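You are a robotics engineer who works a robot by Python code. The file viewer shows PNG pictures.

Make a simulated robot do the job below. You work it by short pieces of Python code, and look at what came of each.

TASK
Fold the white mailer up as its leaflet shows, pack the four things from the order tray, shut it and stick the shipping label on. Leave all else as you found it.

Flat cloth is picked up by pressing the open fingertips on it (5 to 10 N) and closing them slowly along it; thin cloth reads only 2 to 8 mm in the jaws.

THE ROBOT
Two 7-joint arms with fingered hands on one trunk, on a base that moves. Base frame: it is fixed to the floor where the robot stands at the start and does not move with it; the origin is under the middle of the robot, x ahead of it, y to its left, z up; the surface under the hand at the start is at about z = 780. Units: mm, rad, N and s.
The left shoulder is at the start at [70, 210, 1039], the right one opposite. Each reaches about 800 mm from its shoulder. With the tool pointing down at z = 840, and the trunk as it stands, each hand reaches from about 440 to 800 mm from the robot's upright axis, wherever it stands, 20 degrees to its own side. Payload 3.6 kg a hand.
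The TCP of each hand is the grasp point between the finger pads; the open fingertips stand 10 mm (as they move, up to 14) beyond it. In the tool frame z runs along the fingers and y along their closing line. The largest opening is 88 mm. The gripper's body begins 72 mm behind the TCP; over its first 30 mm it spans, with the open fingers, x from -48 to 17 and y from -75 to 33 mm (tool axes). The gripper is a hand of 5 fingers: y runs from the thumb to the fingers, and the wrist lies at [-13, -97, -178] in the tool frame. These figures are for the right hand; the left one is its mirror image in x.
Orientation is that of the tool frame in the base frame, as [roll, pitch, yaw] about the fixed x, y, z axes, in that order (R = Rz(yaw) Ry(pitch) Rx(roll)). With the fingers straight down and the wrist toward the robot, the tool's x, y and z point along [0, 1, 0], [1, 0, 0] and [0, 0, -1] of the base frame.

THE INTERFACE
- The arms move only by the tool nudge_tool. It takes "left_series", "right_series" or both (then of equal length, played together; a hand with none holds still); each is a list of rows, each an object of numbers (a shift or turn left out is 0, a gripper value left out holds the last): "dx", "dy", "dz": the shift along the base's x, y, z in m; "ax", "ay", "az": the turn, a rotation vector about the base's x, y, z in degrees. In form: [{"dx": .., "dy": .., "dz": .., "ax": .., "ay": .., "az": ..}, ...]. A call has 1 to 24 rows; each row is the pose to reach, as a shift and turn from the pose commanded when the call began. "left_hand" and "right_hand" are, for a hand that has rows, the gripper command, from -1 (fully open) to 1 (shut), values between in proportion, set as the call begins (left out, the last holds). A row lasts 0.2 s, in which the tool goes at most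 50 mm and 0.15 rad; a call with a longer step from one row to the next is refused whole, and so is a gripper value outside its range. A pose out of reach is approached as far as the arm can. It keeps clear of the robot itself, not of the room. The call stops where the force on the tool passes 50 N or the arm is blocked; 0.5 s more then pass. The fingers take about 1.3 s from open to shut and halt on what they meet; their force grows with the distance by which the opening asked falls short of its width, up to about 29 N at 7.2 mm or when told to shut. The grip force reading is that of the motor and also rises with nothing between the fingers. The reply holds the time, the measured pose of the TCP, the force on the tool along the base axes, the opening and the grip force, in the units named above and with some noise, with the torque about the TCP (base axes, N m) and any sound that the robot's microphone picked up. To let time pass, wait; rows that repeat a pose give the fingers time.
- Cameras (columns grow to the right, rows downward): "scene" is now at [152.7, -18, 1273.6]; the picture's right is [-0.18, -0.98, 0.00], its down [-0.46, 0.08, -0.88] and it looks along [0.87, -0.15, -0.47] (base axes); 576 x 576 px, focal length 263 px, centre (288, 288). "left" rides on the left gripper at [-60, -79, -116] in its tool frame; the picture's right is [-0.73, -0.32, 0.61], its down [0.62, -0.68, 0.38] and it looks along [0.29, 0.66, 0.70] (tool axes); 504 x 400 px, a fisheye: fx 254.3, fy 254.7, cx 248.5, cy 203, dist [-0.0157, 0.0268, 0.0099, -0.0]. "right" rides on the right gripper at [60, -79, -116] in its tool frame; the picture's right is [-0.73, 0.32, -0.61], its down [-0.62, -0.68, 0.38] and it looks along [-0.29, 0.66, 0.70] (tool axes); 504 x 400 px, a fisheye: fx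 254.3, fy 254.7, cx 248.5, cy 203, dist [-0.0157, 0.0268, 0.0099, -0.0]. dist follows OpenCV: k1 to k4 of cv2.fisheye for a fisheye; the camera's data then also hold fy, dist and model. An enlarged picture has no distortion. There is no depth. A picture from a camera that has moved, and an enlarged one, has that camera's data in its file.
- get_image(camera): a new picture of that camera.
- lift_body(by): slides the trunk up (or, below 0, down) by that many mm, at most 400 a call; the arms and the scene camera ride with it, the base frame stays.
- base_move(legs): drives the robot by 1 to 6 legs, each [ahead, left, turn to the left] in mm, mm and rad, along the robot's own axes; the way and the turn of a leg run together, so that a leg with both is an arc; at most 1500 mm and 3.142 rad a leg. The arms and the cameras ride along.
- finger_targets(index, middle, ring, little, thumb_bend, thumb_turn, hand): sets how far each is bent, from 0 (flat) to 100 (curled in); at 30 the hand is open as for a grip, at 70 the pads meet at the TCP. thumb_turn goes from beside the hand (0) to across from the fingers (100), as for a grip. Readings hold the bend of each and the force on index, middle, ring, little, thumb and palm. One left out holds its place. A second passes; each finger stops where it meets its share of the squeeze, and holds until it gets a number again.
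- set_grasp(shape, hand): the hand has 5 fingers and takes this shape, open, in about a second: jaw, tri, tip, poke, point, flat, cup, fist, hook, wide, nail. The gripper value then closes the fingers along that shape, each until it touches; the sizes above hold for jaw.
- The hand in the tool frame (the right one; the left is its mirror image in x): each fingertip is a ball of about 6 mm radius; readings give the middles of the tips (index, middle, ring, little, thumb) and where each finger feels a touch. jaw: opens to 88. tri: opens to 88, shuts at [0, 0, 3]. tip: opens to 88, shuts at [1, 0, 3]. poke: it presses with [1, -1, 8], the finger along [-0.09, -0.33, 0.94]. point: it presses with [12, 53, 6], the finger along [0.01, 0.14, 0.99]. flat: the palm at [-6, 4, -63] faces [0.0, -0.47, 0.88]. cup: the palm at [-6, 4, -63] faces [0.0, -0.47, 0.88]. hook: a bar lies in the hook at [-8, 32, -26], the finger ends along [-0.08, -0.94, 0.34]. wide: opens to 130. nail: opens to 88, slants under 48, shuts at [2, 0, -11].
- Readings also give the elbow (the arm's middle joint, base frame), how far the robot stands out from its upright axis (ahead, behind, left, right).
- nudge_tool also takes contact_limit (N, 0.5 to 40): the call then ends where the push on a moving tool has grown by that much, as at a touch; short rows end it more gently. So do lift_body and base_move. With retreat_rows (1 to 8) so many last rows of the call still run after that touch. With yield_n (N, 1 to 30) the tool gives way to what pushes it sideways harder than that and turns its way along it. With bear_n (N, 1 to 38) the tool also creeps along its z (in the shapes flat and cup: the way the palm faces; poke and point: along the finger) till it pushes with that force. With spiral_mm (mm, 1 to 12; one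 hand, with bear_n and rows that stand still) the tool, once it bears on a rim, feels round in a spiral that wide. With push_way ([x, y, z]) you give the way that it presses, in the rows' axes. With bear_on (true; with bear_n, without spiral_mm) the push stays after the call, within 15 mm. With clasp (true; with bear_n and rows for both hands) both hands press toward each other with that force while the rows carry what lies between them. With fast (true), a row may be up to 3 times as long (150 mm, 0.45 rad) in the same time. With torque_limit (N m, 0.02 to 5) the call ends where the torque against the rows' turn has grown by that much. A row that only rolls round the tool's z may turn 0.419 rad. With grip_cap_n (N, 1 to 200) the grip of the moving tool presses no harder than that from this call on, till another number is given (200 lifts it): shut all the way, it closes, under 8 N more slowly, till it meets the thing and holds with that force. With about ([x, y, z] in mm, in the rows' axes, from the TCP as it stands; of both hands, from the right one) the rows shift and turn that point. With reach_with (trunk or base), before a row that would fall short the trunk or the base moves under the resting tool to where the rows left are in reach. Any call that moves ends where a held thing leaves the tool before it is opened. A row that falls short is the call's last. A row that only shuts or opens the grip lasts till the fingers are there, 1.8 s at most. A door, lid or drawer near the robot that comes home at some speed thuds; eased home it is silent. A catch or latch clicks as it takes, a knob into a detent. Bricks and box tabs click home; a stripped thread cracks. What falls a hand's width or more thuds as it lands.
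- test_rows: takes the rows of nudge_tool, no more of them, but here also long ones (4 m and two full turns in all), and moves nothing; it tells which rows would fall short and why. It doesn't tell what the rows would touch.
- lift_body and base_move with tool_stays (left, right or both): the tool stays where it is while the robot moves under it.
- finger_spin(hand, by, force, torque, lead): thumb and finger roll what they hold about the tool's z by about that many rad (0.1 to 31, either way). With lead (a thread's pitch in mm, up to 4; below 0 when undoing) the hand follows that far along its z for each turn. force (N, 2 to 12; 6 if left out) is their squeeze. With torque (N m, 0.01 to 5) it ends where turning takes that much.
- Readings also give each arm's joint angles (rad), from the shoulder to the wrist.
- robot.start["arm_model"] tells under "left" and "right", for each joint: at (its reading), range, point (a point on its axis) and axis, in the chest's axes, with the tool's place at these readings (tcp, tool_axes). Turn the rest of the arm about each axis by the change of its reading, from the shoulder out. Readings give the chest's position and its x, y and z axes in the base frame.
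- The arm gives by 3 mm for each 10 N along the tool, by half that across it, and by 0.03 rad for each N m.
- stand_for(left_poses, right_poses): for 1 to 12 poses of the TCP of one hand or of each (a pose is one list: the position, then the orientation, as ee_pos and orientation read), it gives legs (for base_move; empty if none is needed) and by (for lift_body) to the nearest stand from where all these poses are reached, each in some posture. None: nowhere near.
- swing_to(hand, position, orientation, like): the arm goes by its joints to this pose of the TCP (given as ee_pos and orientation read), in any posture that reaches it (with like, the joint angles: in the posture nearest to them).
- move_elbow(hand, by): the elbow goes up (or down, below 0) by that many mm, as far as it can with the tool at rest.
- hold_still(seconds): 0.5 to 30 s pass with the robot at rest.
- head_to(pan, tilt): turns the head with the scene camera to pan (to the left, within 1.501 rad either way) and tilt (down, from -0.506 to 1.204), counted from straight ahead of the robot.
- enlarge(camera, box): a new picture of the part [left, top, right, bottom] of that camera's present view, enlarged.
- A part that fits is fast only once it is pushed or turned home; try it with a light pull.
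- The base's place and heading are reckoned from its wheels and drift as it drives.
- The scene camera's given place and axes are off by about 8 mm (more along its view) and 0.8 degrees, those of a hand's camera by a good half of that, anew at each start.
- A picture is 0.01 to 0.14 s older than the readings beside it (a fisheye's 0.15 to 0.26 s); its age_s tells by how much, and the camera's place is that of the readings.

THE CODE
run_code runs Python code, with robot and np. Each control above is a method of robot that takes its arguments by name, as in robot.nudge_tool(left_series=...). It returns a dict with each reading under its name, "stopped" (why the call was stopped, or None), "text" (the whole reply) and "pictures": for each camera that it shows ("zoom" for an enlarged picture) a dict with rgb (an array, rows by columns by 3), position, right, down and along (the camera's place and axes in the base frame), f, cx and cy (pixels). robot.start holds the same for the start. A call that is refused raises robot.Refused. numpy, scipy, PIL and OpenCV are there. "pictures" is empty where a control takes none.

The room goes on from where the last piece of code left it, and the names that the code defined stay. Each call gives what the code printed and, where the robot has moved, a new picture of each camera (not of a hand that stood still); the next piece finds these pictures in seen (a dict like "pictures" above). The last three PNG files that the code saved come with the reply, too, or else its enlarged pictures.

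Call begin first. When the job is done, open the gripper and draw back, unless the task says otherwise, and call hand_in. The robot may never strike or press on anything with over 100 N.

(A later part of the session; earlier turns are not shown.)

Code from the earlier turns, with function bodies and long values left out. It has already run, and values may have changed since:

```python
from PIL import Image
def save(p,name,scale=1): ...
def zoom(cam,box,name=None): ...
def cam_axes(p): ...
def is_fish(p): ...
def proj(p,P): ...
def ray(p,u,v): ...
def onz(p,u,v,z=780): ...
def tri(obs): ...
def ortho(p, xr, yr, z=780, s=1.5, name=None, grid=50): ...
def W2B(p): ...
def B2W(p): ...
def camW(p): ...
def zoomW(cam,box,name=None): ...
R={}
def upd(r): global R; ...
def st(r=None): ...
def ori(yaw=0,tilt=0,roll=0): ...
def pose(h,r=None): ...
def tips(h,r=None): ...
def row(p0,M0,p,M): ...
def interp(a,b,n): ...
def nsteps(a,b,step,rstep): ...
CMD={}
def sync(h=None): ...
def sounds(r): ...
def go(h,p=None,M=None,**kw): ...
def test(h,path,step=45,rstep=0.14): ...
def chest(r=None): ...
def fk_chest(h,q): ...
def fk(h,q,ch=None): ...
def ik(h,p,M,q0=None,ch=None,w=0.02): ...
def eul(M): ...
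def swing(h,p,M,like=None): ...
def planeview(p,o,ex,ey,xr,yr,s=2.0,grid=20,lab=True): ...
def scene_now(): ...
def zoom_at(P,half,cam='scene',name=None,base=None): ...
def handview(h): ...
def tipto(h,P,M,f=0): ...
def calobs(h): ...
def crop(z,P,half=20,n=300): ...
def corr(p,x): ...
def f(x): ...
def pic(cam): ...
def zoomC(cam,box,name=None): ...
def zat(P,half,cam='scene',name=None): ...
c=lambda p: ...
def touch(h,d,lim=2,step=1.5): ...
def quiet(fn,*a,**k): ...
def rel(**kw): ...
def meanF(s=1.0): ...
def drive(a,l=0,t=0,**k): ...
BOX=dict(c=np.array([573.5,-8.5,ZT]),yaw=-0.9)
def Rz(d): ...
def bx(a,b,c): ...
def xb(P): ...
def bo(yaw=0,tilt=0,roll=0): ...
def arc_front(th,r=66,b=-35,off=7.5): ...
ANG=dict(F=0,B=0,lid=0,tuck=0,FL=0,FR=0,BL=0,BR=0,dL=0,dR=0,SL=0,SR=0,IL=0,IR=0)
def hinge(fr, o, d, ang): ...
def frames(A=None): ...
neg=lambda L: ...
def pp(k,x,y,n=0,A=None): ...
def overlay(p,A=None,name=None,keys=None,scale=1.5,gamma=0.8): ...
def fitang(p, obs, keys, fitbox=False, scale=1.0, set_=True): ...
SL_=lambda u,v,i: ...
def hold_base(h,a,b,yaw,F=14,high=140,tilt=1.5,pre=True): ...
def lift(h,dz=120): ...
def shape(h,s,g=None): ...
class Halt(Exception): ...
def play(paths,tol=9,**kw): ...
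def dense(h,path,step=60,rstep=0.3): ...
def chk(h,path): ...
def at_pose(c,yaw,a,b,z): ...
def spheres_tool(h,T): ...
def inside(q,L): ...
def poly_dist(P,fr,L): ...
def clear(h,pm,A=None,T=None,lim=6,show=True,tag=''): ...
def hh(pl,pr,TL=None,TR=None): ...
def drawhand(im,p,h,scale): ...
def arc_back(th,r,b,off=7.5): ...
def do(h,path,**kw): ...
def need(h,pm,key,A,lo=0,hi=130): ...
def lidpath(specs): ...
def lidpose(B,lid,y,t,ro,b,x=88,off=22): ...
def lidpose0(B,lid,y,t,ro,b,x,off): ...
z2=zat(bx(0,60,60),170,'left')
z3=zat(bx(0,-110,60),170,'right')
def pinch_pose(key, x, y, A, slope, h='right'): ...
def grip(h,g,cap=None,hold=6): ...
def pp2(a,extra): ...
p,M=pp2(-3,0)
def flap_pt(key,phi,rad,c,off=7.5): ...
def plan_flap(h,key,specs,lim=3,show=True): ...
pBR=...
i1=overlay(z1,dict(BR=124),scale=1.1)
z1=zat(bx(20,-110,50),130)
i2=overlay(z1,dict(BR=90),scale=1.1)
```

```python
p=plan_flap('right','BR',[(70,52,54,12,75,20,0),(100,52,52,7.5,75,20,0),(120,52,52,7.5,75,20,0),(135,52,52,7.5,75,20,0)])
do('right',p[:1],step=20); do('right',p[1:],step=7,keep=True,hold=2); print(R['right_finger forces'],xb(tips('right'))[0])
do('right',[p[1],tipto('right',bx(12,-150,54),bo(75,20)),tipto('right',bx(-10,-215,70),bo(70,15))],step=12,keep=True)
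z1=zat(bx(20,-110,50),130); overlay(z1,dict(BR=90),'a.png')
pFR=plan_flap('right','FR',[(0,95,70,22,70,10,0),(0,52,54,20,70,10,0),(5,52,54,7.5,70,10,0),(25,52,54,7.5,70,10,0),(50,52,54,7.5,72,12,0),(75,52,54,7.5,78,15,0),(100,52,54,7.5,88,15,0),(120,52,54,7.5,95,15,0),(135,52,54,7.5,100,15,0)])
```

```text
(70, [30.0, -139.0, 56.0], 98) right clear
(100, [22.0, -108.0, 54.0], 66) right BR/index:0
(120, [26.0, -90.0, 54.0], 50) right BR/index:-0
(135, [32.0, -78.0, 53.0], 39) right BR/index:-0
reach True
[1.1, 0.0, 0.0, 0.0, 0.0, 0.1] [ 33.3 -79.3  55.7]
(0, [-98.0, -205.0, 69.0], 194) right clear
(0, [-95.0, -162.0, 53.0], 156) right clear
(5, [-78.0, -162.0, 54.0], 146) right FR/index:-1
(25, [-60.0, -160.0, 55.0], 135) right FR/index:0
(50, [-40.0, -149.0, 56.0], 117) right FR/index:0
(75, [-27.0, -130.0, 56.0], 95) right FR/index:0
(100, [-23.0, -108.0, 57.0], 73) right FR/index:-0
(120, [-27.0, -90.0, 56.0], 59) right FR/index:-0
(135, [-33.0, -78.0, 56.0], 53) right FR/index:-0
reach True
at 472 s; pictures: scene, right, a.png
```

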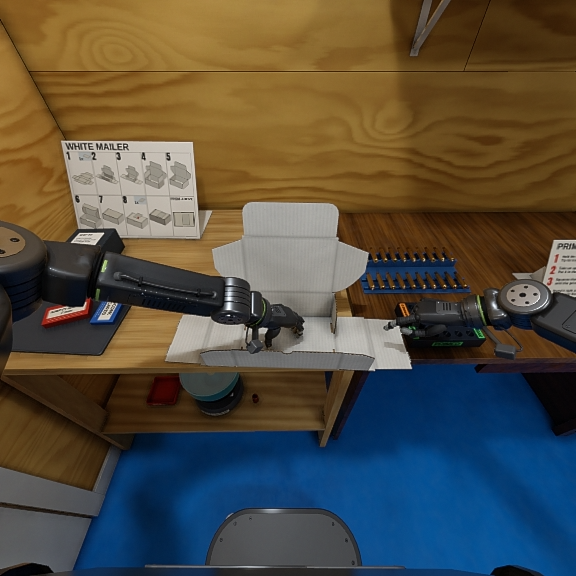

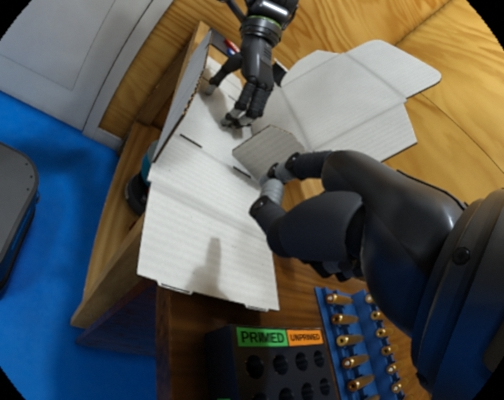

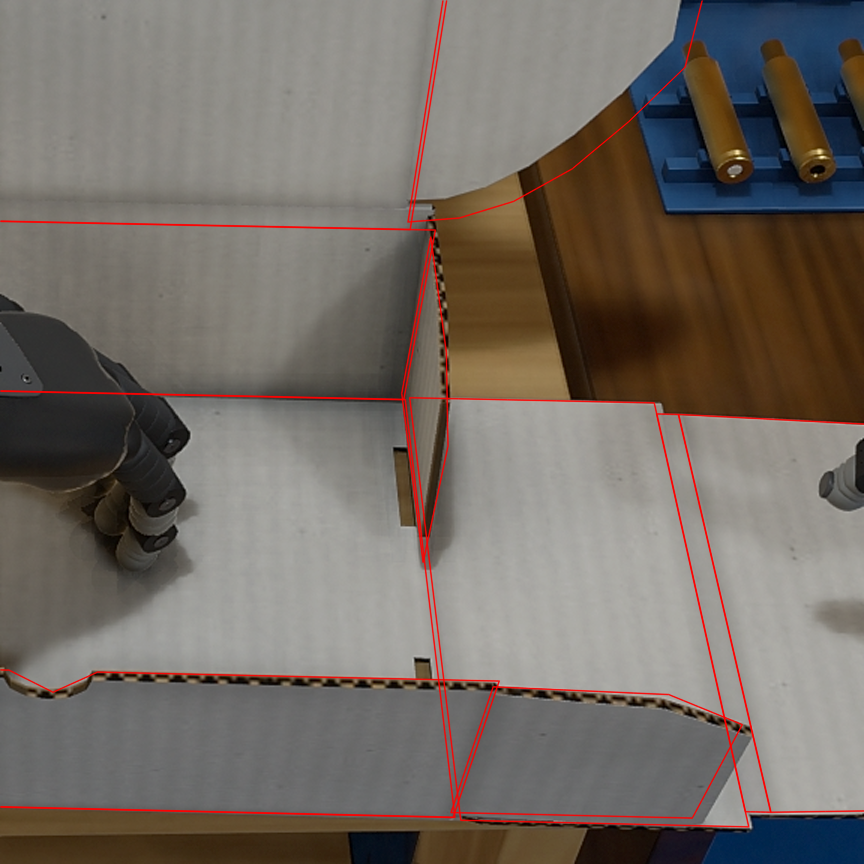

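```python
ANG.update(BR=90,B=82.5)
pFR=plan_flap('right','FR',[(0,95,70,22,70,10,0),(0,50,58,20,70,10,0),(5,50,58,7.5,70,10,0),(25,50,58,7.5,70,10,0),(50,50,56,7.5,72,12,0),(75,51,44,7.5,78,15,0),(100,53,30,7.5,88,15,0),(120,53,26,7.5,95,15,0),(136,53,26,7.5,100,15,0)],lim=2)
do('right',pFR[:2],step=20); do('right',pFR[2:],step=7,keep=True,hold=2); print(R['right_finger forces'],xb(tips('right'))[0])
do('right',[pFR[-2],pFR[-3],tipto('right',bx(-18,-150,35),bo(85,15)),tipto('right',bx(-10,-215,80),bo(70,15))],step=12,keep=True)
z1=zat(bx(0,-60,50),170); overlay(z1,dict(FR=90),'a.png')
```

```text
(0, [-98.0, -205.0, 69.0], 194) right clear
(0, [-95.0, -160.0, 57.0], 155) right clear
(5, [-79.0, -160.0, 58.0], 145) right FR/index:-1
(25, [-61.0, -158.0, 59.0], 135) right FR/index:0
(50, [-42.0, -147.0, 58.0], 116) right FR/index:0
(75, [-28.0, -130.0, 46.0], 94) right FR/index:0
(100, [-21.0, -108.0, 33.0], 71) right FR/index:-0
(120, [-24.0, -89.0, 28.0], 57) right FR/index:0
(136, [-32.0, -77.0, 28.0], 51) right BR/littleP:-3 BR/little:-3 BR/ringP:-1 BR/ring:-1 FR/index:0
reach True
  right off by 20.2 mm 3.7 deg
[]
Traceback (most recent call last):
  File "code69", line 3, in <module>
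    do('right',pFR[:2],step=20); do('right',pFR[2:],step=7,keep=True,hold=2); print(R['right_finger forces'],xb(tips('right'))[0])
                                 ~~^^^^^^^^^^^^^^^^^^^^^^^^^^^^^^^^^^^^^^^^^
  File "code51", line 5, in do
    return play({h:path},**kw)
  File "code39", line 11, in play
    print([l for l in r['text'].split('\n') if 'short' in l]); sync(h); raise Halt(f'{h} off by {e:.1f}')
                                                                        ^^^^^^^^^^^^^^^^^^^^^^^^^^^^^^^^^
Halt: right off by 20.2
at 481 s; pictures: scene, right, left
```

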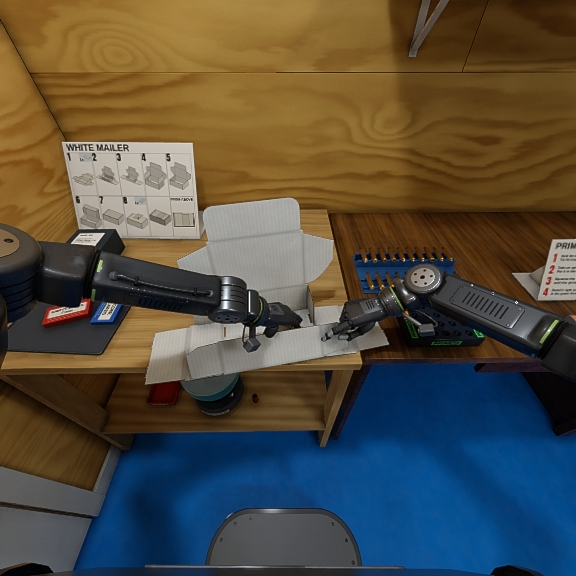

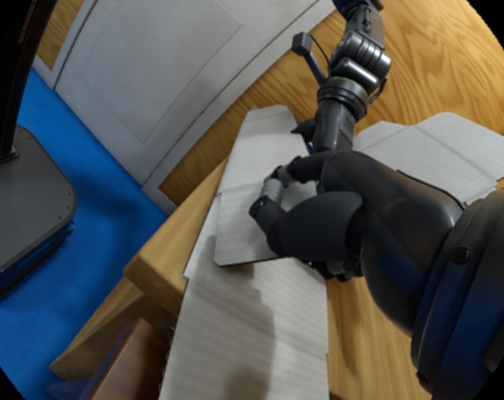

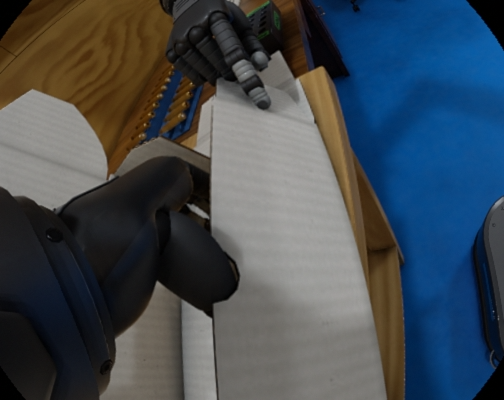

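```python
st(); print(xb(tips('right')),xb(tips('left')))
z1=zat(bx(0,-30,50),200); overlay(z1,None,'b.png',keys=['base'])
p,M=pose('right')
play({'right':[(p+[-6,-3,14],M),(p+[-35,-25,50],M)]},step=8,quiet=True); st()
z1=zat(bx(0,0,50),300); overlay(z1,None,'a.png',keys=['base'])
```

```text
t=481.3 stop=None
 left: W[512.7   3.1 794.4] F[ 6.   9.2 24.4] w=50.9 jaw ff=[10.1, 9.1, 0.0, 0.0, 10.6, 0.1] elb[ 380.5  333.4 1122. ]
 right: W[ 504.8 -139.3  810.8] F[  1.4 -29.3  35.8] w=80.4 point ff=[30.6, 8.6, 25.9, 0.1, 0.0, 0.0] elb[ 294.9 -428.2 1019.6]
[[ -27.   -83.4   49. ]
 [  -0.  -151.2   76. ]
 [  13.7 -152.6   80.2]
 [  22.5 -152.2   82.4]
 [ -28.3 -117.6   61.3]] [[  2.2 -11.2  13.9]
 [ 18.6 -12.3  14.9]
 [ 27.2   0.4  15.9]
 [ 38.2   4.6  26.9]
 [-22.7  43.1  12.3]]
t=484.3 stop=None
 left: W[511.1   3.6 793.1] F[-0.6  5.2 20.6] w=55.2 jaw ff=[10.4, 3.5, 0.1, 0.0, 5.7, 0.0] elb[ 381.9  329.7 1119.2]
 right: W[ 468.8 -157.3  842.5] F[-0.3  0.8 -0.9] w=0.0 point ff=[0.1, 0.0, 0.1, 0.0, 0.0, 0.0] elb[ 267.8 -461.  1047.8]
at 484 s; pictures: scene, right, left, b.png, a.png
```

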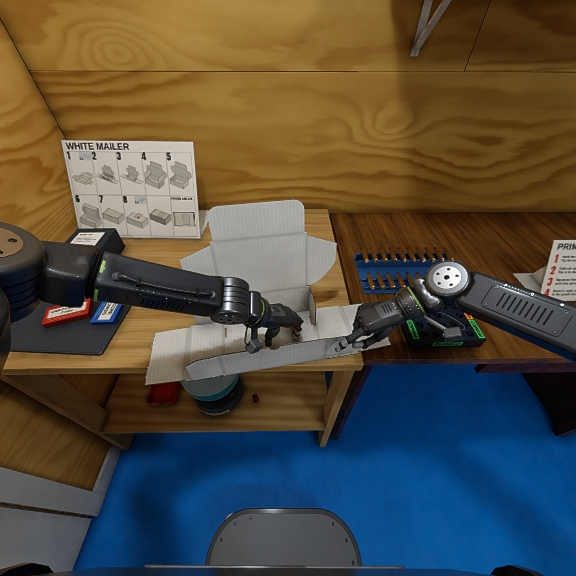

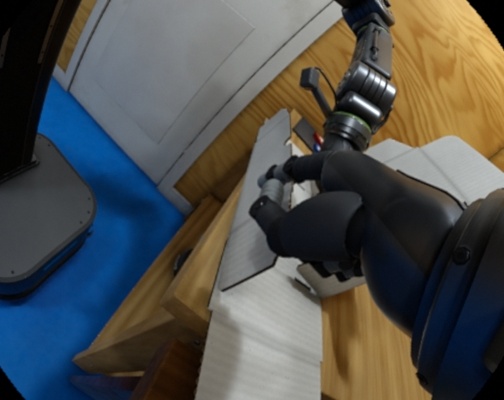

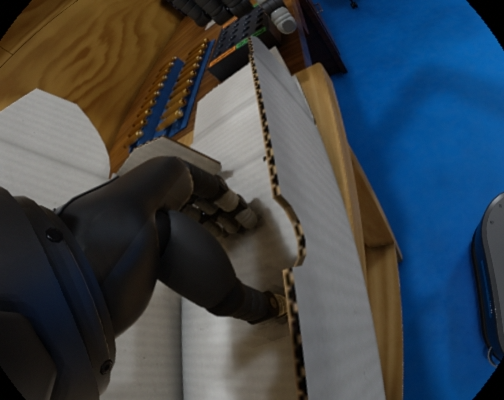

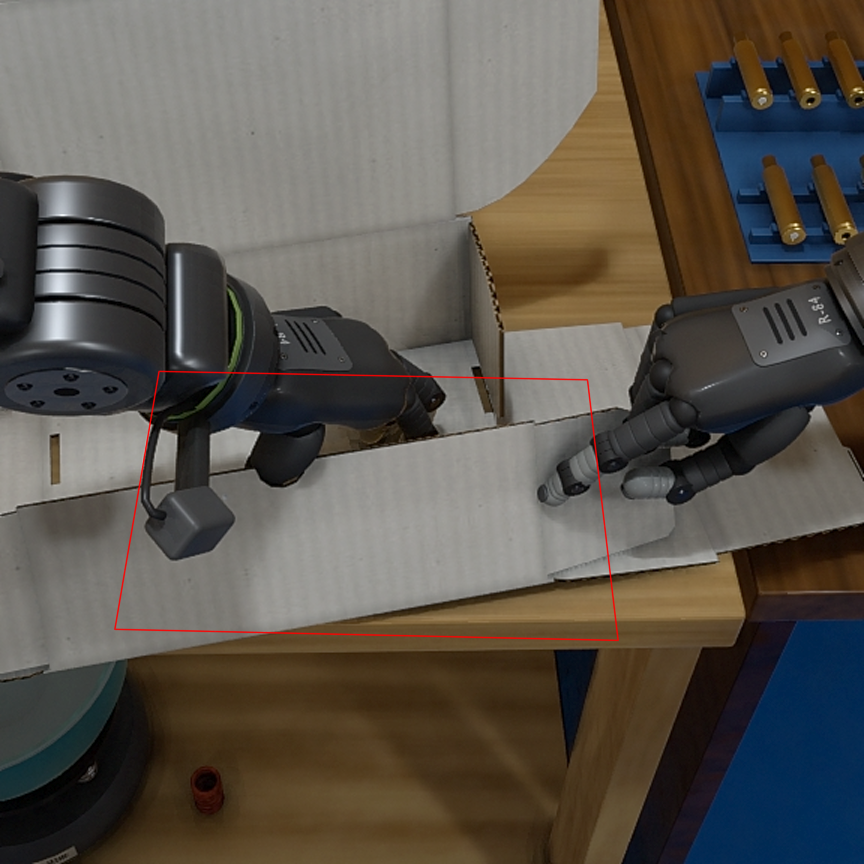

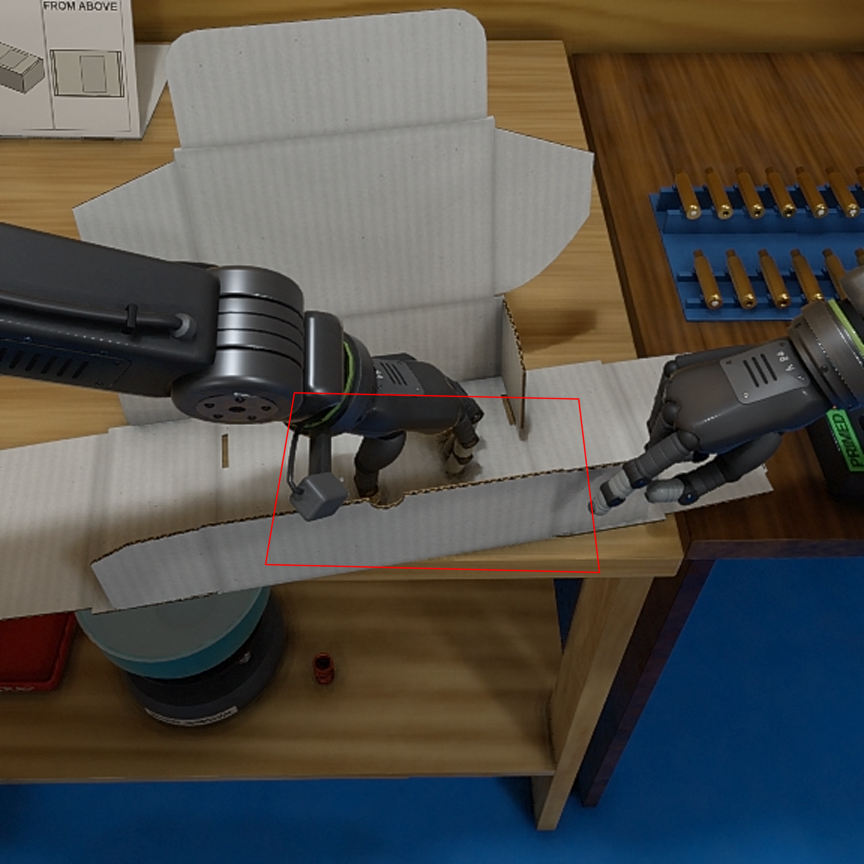

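```python
do('right',[([450,-260,930],ori(65,10))])
p,M=CMD['left']; p=pose('left')[0]
play({'left':[(p+[2,0,15],M),(p+[6,0,125],M),([500,260,960],ori(-55,0))]},step=25)
fitang(z1,[SL_(225,451,1),SL_(509,409,3),('lid',141.5,103,175,149),('lid',141.5,-103,493,116),('B',78,-110.5,503,294),('F',67,0,387,506),('SL',79,73.5,92,612),('SR',79,73.5,598,361),('FL',66,58,92,566)],['B','lid','F'],fitbox=True,scale=1.5)
BOX['yaw']=float(BOX['yaw'])
z1=zat(bx(0,0,50),320); overlay(z1,dict(FR=15),'a.png')
z2=zat(bx(0,-110,40),150,'right'); overlay(z2,dict(FR=15),'b.png')
z3=zat(bx(-20,-90,40),130); overlay(z3,dict(FR=15),'c.png')
```

```text
left off by 10.5 mm 0.6 deg
[]
Traceback (most recent call last):
  File "code71", line 3, in <module>
    play({'left':[(p+[2,0,15],M),(p+[6,0,125],M),([500,260,960],ori(-55,0))]},step=25)
    ~~~~^^^^^^^^^^^^^^^^^^^^^^^^^^^^^^^^^^^^^^^^^^^^^^^^^^^^^^^^^^^^^^^^^^^^^^^^^^^^^^
  File "code39", line 11, in play
    print([l for l in r['text'].split('\n') if 'short' in l]); sync(h); raise Halt(f'{h} off by {e:.1f}')
                                                                        ^^^^^^^^^^^^^^^^^^^^^^^^^^^^^^^^^
Halt: left off by 10.5
at 490 s; pictures: scene, right, left
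```

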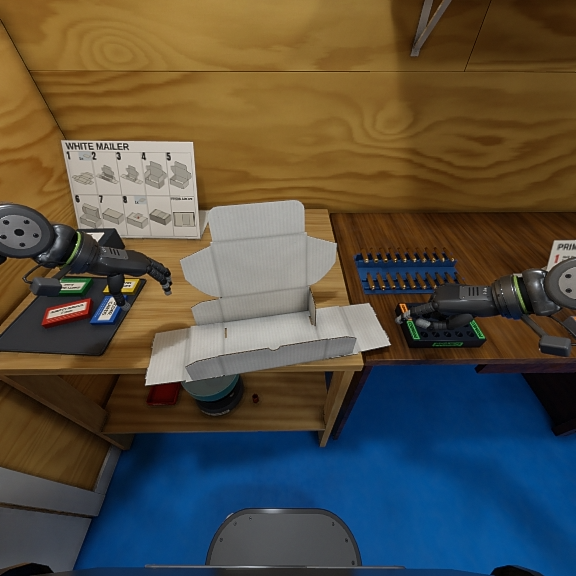

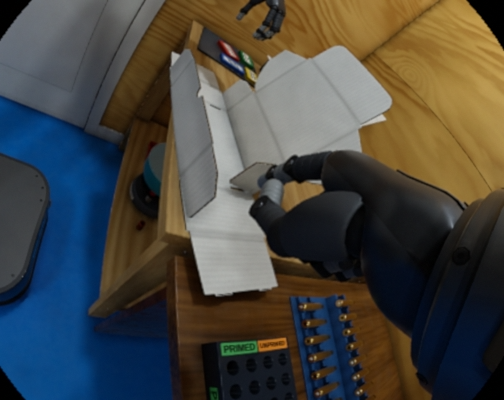

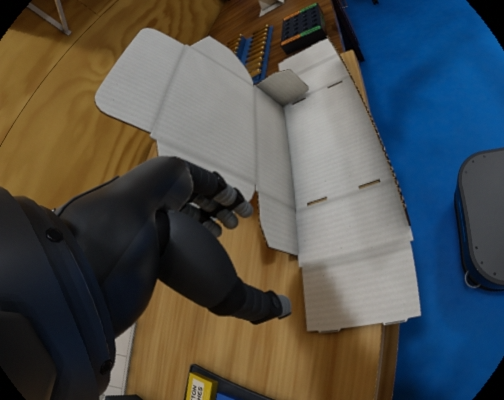

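```python
sync()
fitang(z1,[SL_(225,451,1),SL_(509,409,3),('lid',141.5,103,175,149),('lid',141.5,-103,493,116),('B',78,-110.5,503,294),('F',67,0,387,506),('SL',79,73.5,92,612),('SR',79,73.5,598,361),('FL',66,58,92,566)],['B','lid','F'],fitbox=True,scale=1.5)
BOX['yaw']=float(BOX['yaw'])
z1=zat(bx(0,0,50),320); overlay(z1,dict(FR=15),'a.png')
z2=zat(bx(0,-110,40),150,'right'); overlay(z2,dict(FR=15),'b.png')
z3=zat(bx(-20,-90,40),130); overlay(z3,dict(FR=15),'c.png')
```

```text
{'B': 79.0, 'lid': -0.5, 'F': 90.5} {'c': array([519.6,  34.9, 778.8]), 'yaw': np.float64(10.64112261823083)} res [-0.6 -0.4 -1.6  0.7 -1.3 -1.   1.4  0.  -0.4  0.2  0.1  2.1  0.7  0.9 -0.3 -0.1  1.8 -1.9]
at 490 s; pictures: a.png, b.png, c.png
```

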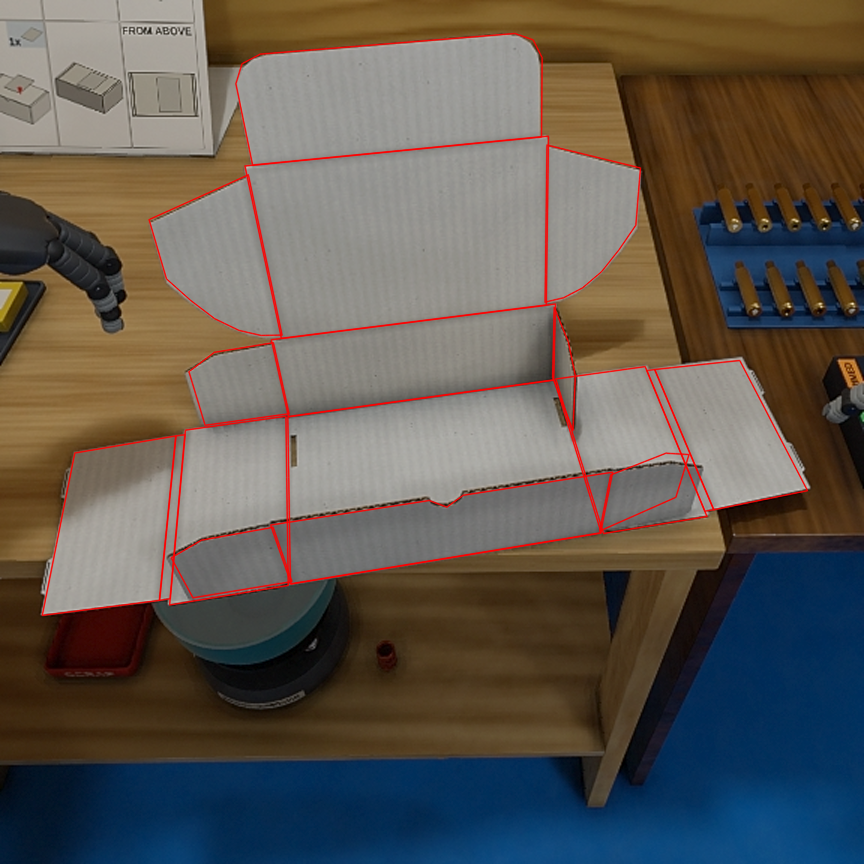

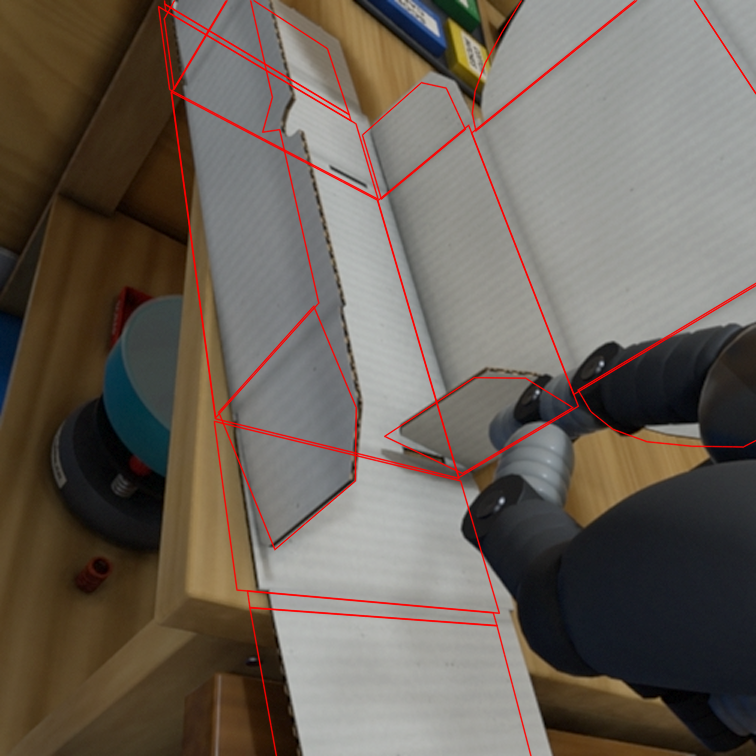

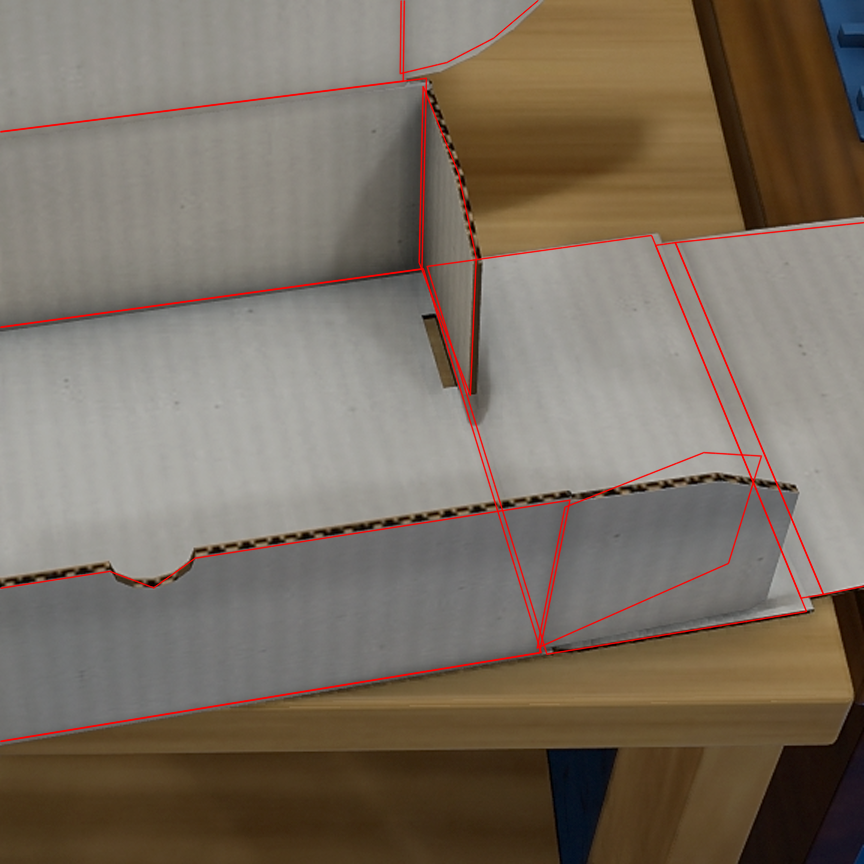

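```python
ANG.update(FR=3)
do('left',[(bx(-10,110,150),bo(-65,0)),(bx(0,10,120),bo(-65,0))])
hold_base('left',0,10,-65,F=20,tilt=0,pre=False)
pFR=plan_flap('right','FR',[(3,57,60,22,62,8,0),(3,57,17,18,62,8,0),(8,57,17,7.5,62,8,0),(25,57,17,7.5,64,8,0),(50,57,17,7.5,68,10,0),(75,56,17,7.5,74,12,0),(100,55,17,7.5,80,15,0),(120,55,17,7.5,85,18,0),(136,55,17,7.5,88,20,0)],lim=2)
```

```text
left off by 4.9 mm 0.4 deg
  left off by 4.3 mm 0.3 deg
hold left [ 0.2  1.4 22.6] [0.0, 11.7, 0.0, 0.1, 10.9, 0.1] [[12.0, -26.0, 12.0], [25.0, -20.0, 11.0], [-15.0, 43.0, 11.0]]
(3, [-91.0, -168.0, 60.0], 161) right clear
(3, [-88.0, -167.0, 17.0], 159) right clear
(8, [-72.0, -167.0, 17.0], 150) right FR/index:-0 FR/indexP:1
(25, [-55.0, -164.0, 17.0], 139) right FR/index:-0
(50, [-34.0, -152.0, 17.0], 119) right FR/index:0
(75, [-20.0, -131.0, 17.0], 96) right FR/index:-0
(100, [-17.0, -107.0, 17.0], 72) right FR/index:0
(120, [-21.0, -88.0, 17.0], 57) right FR/index:-0
(136, [-29.0, -75.0, 17.0], 51) right FR/index:0
reach True
at 498 s; pictures: scene, left
```

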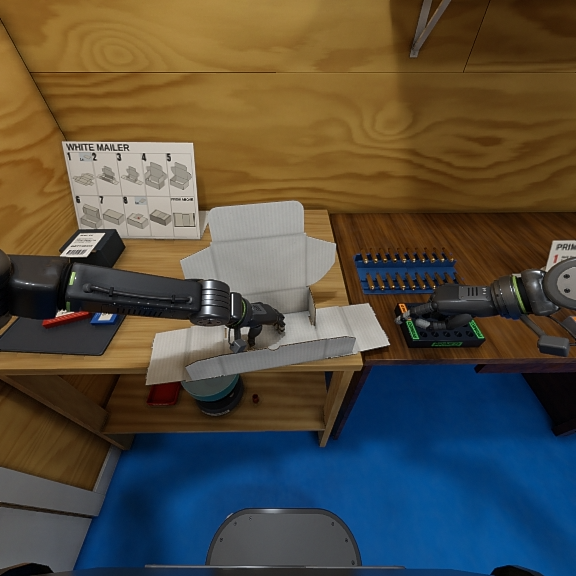

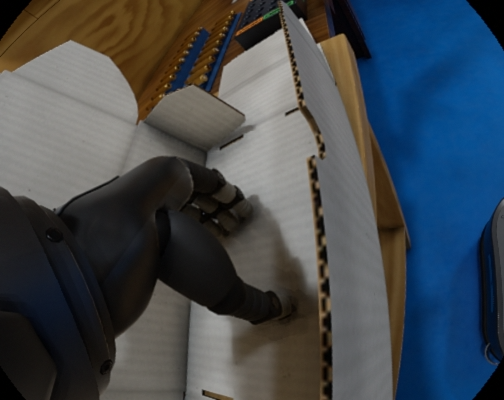

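```python
do('right',pFR[:2],step=20); do('right',pFR[2:5],step=5,keep=True,contact_limit=4); print(R['right_finger forces'],xb(tips('right'))[0])
z3=zat(bx(-20,-90,40),130); overlay(z3,dict(FR=50),'a.png')
```

```text
[1.0, 0.0, 0.0, 0.0, 0.0, 0.0] [ -32.2 -152.6   18.7]
at 505 s; pictures: scene, right, a.png
```

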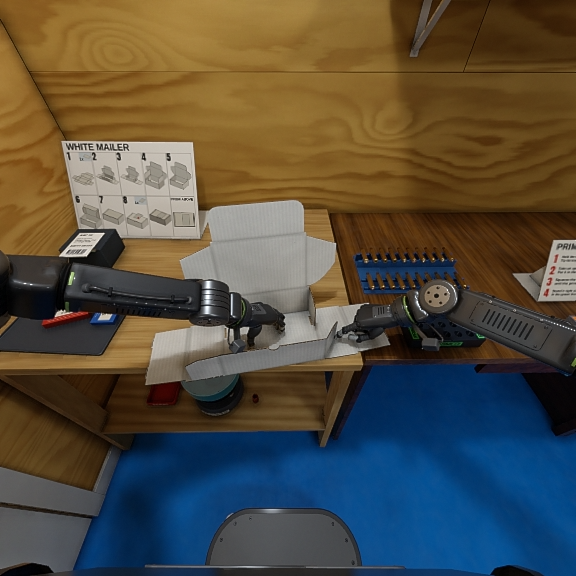

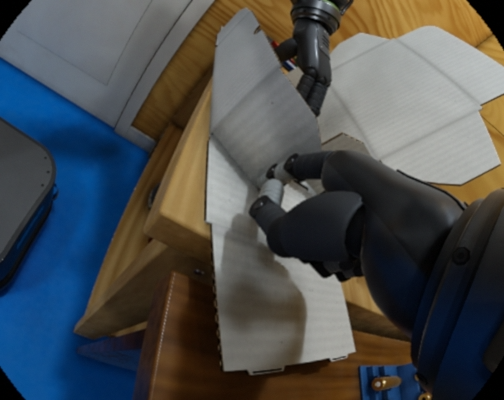

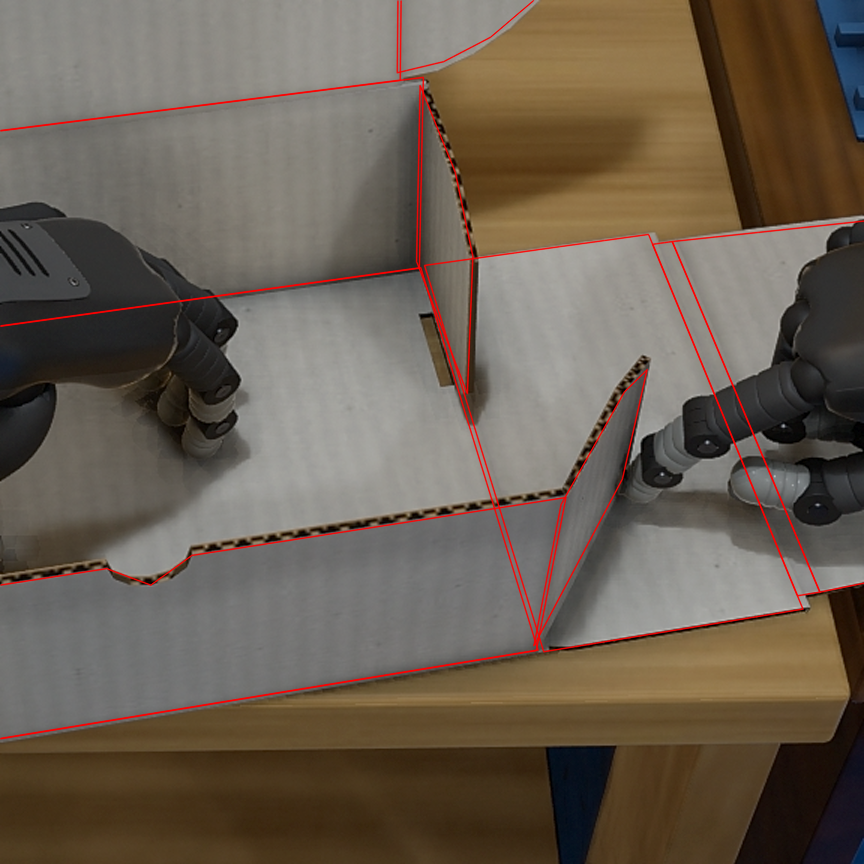

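```python
do('right',pFR[5:],step=5,keep=True,contact_limit=4,hold=1); print(R['stopped'],R['right_finger forces'],xb(tips('right'))[0])
do('right',[pFR[-2],pFR[-3],tipto('right',bx(-18,-150,25),bo(78,15)),tipto('right',bx(-10,-215,80),bo(65,10))],step=12,keep=True)
z1=zat(bx(0,-60,50),170); overlay(z1,dict(FR=90),'a.png')
```

```text
None [1.0, 0.0, 0.1, 0.1, 0.1, 0.0] [-26.9 -75.4  17.3]
at 514 s; pictures: scene, right, a.png
```

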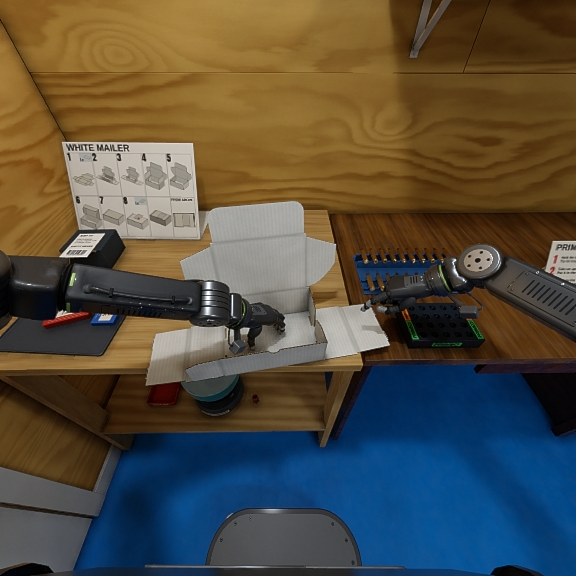

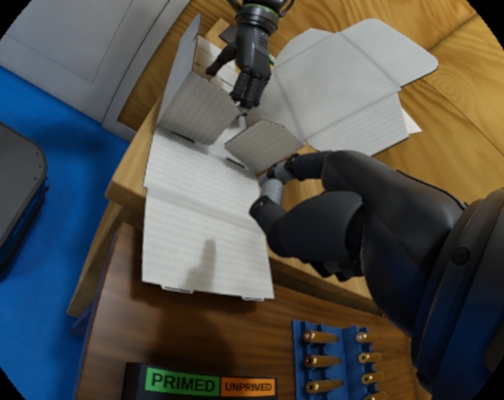

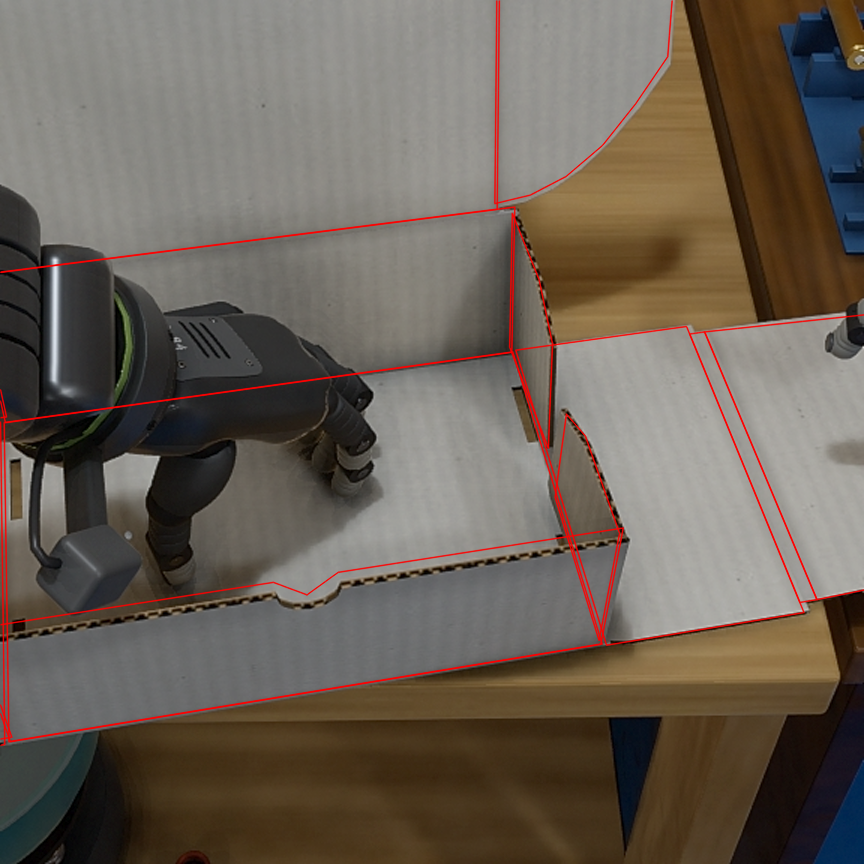

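```python
ANG.update(FR=90,F=86,B=79.5)
def unhold(h,dest,M2,da=0):
    p,M=CMD[h]; q=pose(h)[0]
    play({h:[(q+[0,0,6],M),(q+Rz(BOX['yaw'])@[da,0,125],M)]},keep=True,step=25)
    do(h,[(dest,M2)])
unhold('left',bx(0,260,150),bo(-70,5))
shape('left','point')
do('right',[(bx(0,-230,170),bo(50,0))]); upd(robot.set_grasp(shape='jaw',hand='right')); grip('right',-0.4,cap=200)
clear('right',(bx(0,-10,13),bo(55,0)),lim=20)
do('right',[(bx(0,-100,150),bo(55,0)),(bx(0,-10,120),bo(55,0))])
hold_base('right',0,-10,55,F=20,tilt=0,pre=False)
pBL=plan_flap('left','BL',[(0,95,46,22,-84,22,0),(0,56,40,18,-84,22,0),(5,56,40,7.5,-84,22,0),(25,56,40,7.5,-82,22,0),(50,56,36,7.5,-80,20,0),(75,56,24,7.5,-78,16,0),(100,55,16,7.5,-76,14,0),(120,55,15,7.5,-76,14,0),(136,55,15,7.5,-76,16,0)],lim=2)
pFL=plan_flap('left','FL',[(3,57,60,22,-78,8,0),(3,57,18,18,-78,8,0),(8,57,18,7.5,-78,8,0),(25,57,18,7.5,-78,8,0),(50,57,17,7.5,-78,10,0),(75,56,16,7.5,-80,12,0),(100,55,15,7.5,-83,15,0),(120,55,15,7.5,-86,18,0),(136,55,15,7.5,-88,18,0)],lim=2)
```

```text
right off by 4.4 mm 0.3 deg
grip right 63.7 0.1 [0.0, 0.0, 0.0, 0.0, 0.0, 0.0]
 right base/thumb:0 base/index:0 base/middle:2 table/thumb:3 table/index:3 base/ring:4 table/middle:5 table/ring:7 base/little:15 B/little:18 table/little:18
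hold right [-2.3 -1.9 22.3] [0.0, 13.2, 0.0, 0.0, 9.5, 0.0] [[19.0, 23.0, 10.0], [30.0, 13.0, 10.0], [-20.0, -42.0, 9.0]]
(0, [102.0, 205.0, 41.0], 181) left clear
(0, [97.0, 166.0, 36.0], 143) left clear
(5, [82.0, 166.0, 39.0], 138) left BL/index:-2
(25, [63.0, 163.0, 42.0], 130) left BL/index:-0
(50, [42.0, 151.0, 42.0], 113) left BL/index:0
(75, [26.0, 131.0, 33.0], 92) left BL/index:0
(100, [21.0, 107.0, 26.0], 69) left BL/index:0
(120, [25.0, 88.0, 24.0], 51) left BL/index:-0
(136, [32.0, 75.0, 23.0], 39) left BL/index:0
reach True
(3, [-96.0, 168.0, 59.0], 172) left clear
(3, [-89.0, 167.0, 17.0], 168) left clear
(8, [-73.0, 167.0, 18.0], 158) left FL/indexP:-5 FL/index:-5
(25, [-57.0, 164.0, 19.0], 147) left FL/indexP:-2 FL/index:-2
(50, [-35.0, 152.0, 20.0], 126) left FL/index:0
(75, [-22.0, 131.0, 20.0], 102) left FL/index:-0
(100, [-18.0, 107.0, 19.0], 79) left FL/index:0
(120, [-22.0, 88.0, 19.0], 65) left FL/index:0
(136, [-30.0, 75.0, 18.0], 59) left FL/index:0
reach True
at 535 s; pictures: scene, right, left
```

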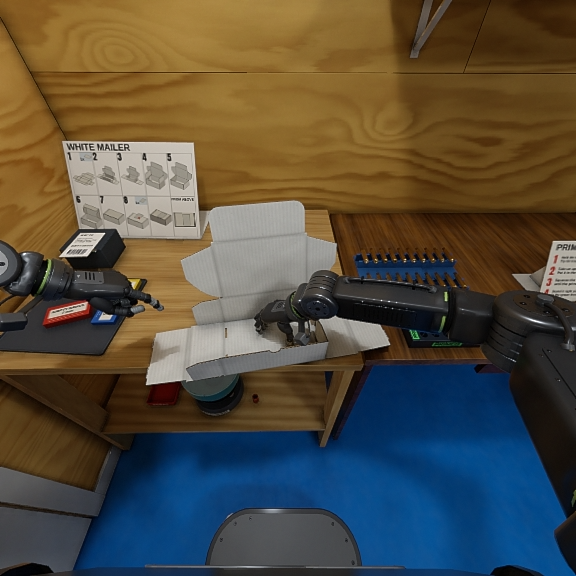

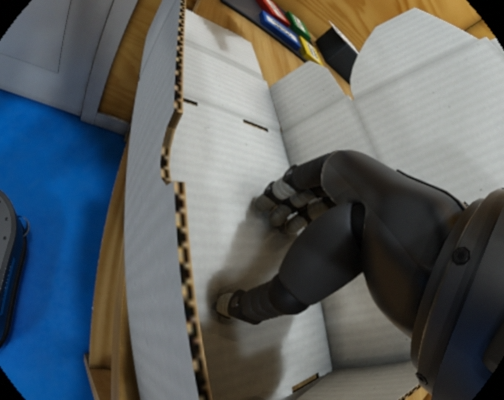

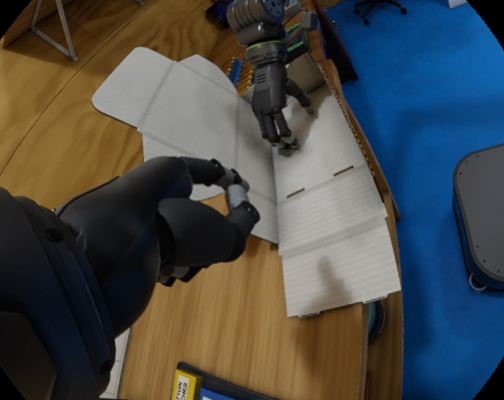

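```python
do('left',pBL[:2],step=20); do('left',pBL[2:],step=5,keep=True,contact_limit=4,hold=1); print(R['stopped'],R['left_finger forces'],xb(tips('left'))[0])
z3=zat(bx(20,90,40),130); i1=overlay(z3,dict(BL=136),scale=1.1)
if not R['stopped']:
    do('left',[pBL[-2],pBL[-3],tipto('left',bx(14,150,32),bo(-76,14)),tipto('left',bx(-10,215,80),bo(-70,10))],step=12,keep=True)
z3=zat(bx(20,90,40),130); i2=overlay(z3,dict(BL=90),scale=1.1)
Image.fromarray(np.hstack([i1,i2])).save('a.png')
pFL=plan_flap('left','FL',[(3,95,60,22,-68,10,0),(3,58,17,18,-68,10,0),(8,58,17,7.5,-68,10,0),(25,58,17,7.5,-69,10,0),(50,57,17,7.5,-72,10,0),(75,56,16,7.5,-78,12,0),(100,55,15,7.5,-83,15,0),(120,55,15,7.5,-86,18,0),(136,55,15,7.5,-88,18,0)],lim=2)
```

```text
STOPPED: stopped in row 11 (left hand): the force on the tool changed by as much as was asked; the commanded pose now lies on the row's line, as far along as the tool got
stopped in row 11 (left hand): the force on the tool changed by as much as was asked; the commanded pose now lies on the row's line, as far along as the tool got [1.3, 0.0, 0.0, 0.1, 0.1, 0.1] [35.1 72.2 24.5]
(3, [-94.0, 206.0, 59.0], 204) left clear
(3, [-89.0, 168.0, 16.0], 171) left clear
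(8, [-73.0, 168.0, 17.0], 162) left FL/indexP:-2 FL/index:-2
(25, [-56.0, 165.0, 18.0], 150) left FL/index:0 FL/indexP:1
(50, [-35.0, 152.0, 20.0], 129) left FL/index:0
(75, [-22.0, 131.0, 20.0], 105) left FL/index:0
(100, [-18.0, 107.0, 19.0], 82) left FL/index:0
(120, [-22.0, 88.0, 19.0], 67) left FL/index:0
(136, [-30.0, 75.0, 18.0], 62) left FL/index:0
reach True
at 548 s; pictures: scene, left, a.png
```

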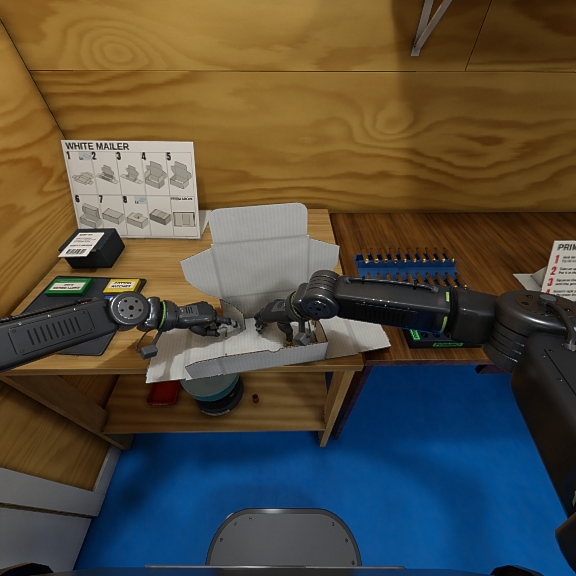

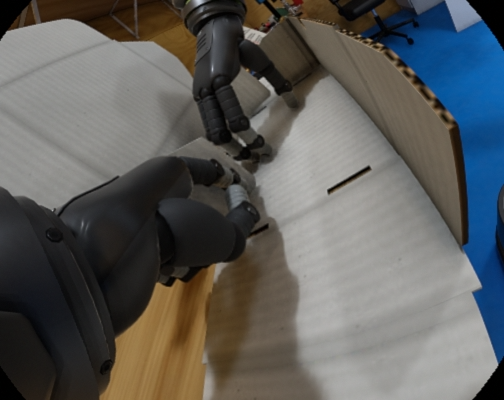

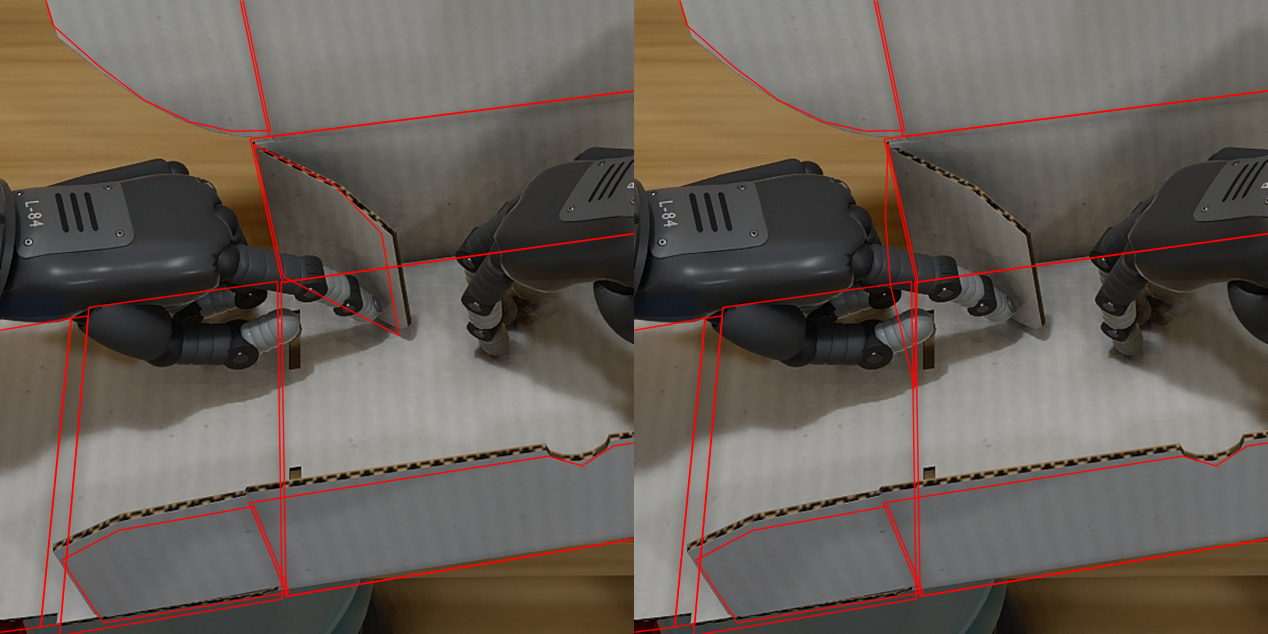

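```python
do('left',[pBL[-2],pBL[-3],tipto('left',bx(14,150,32),bo(-76,14)),tipto('left',bx(-20,215,80),bo(-70,10))],step=12)
ANG.update(BL=92)
z1=zat(bx(0,30,50),260); overlay(z1,None,'a.png')
```

```text
at 552 s; pictures: scene, left, a.png
```

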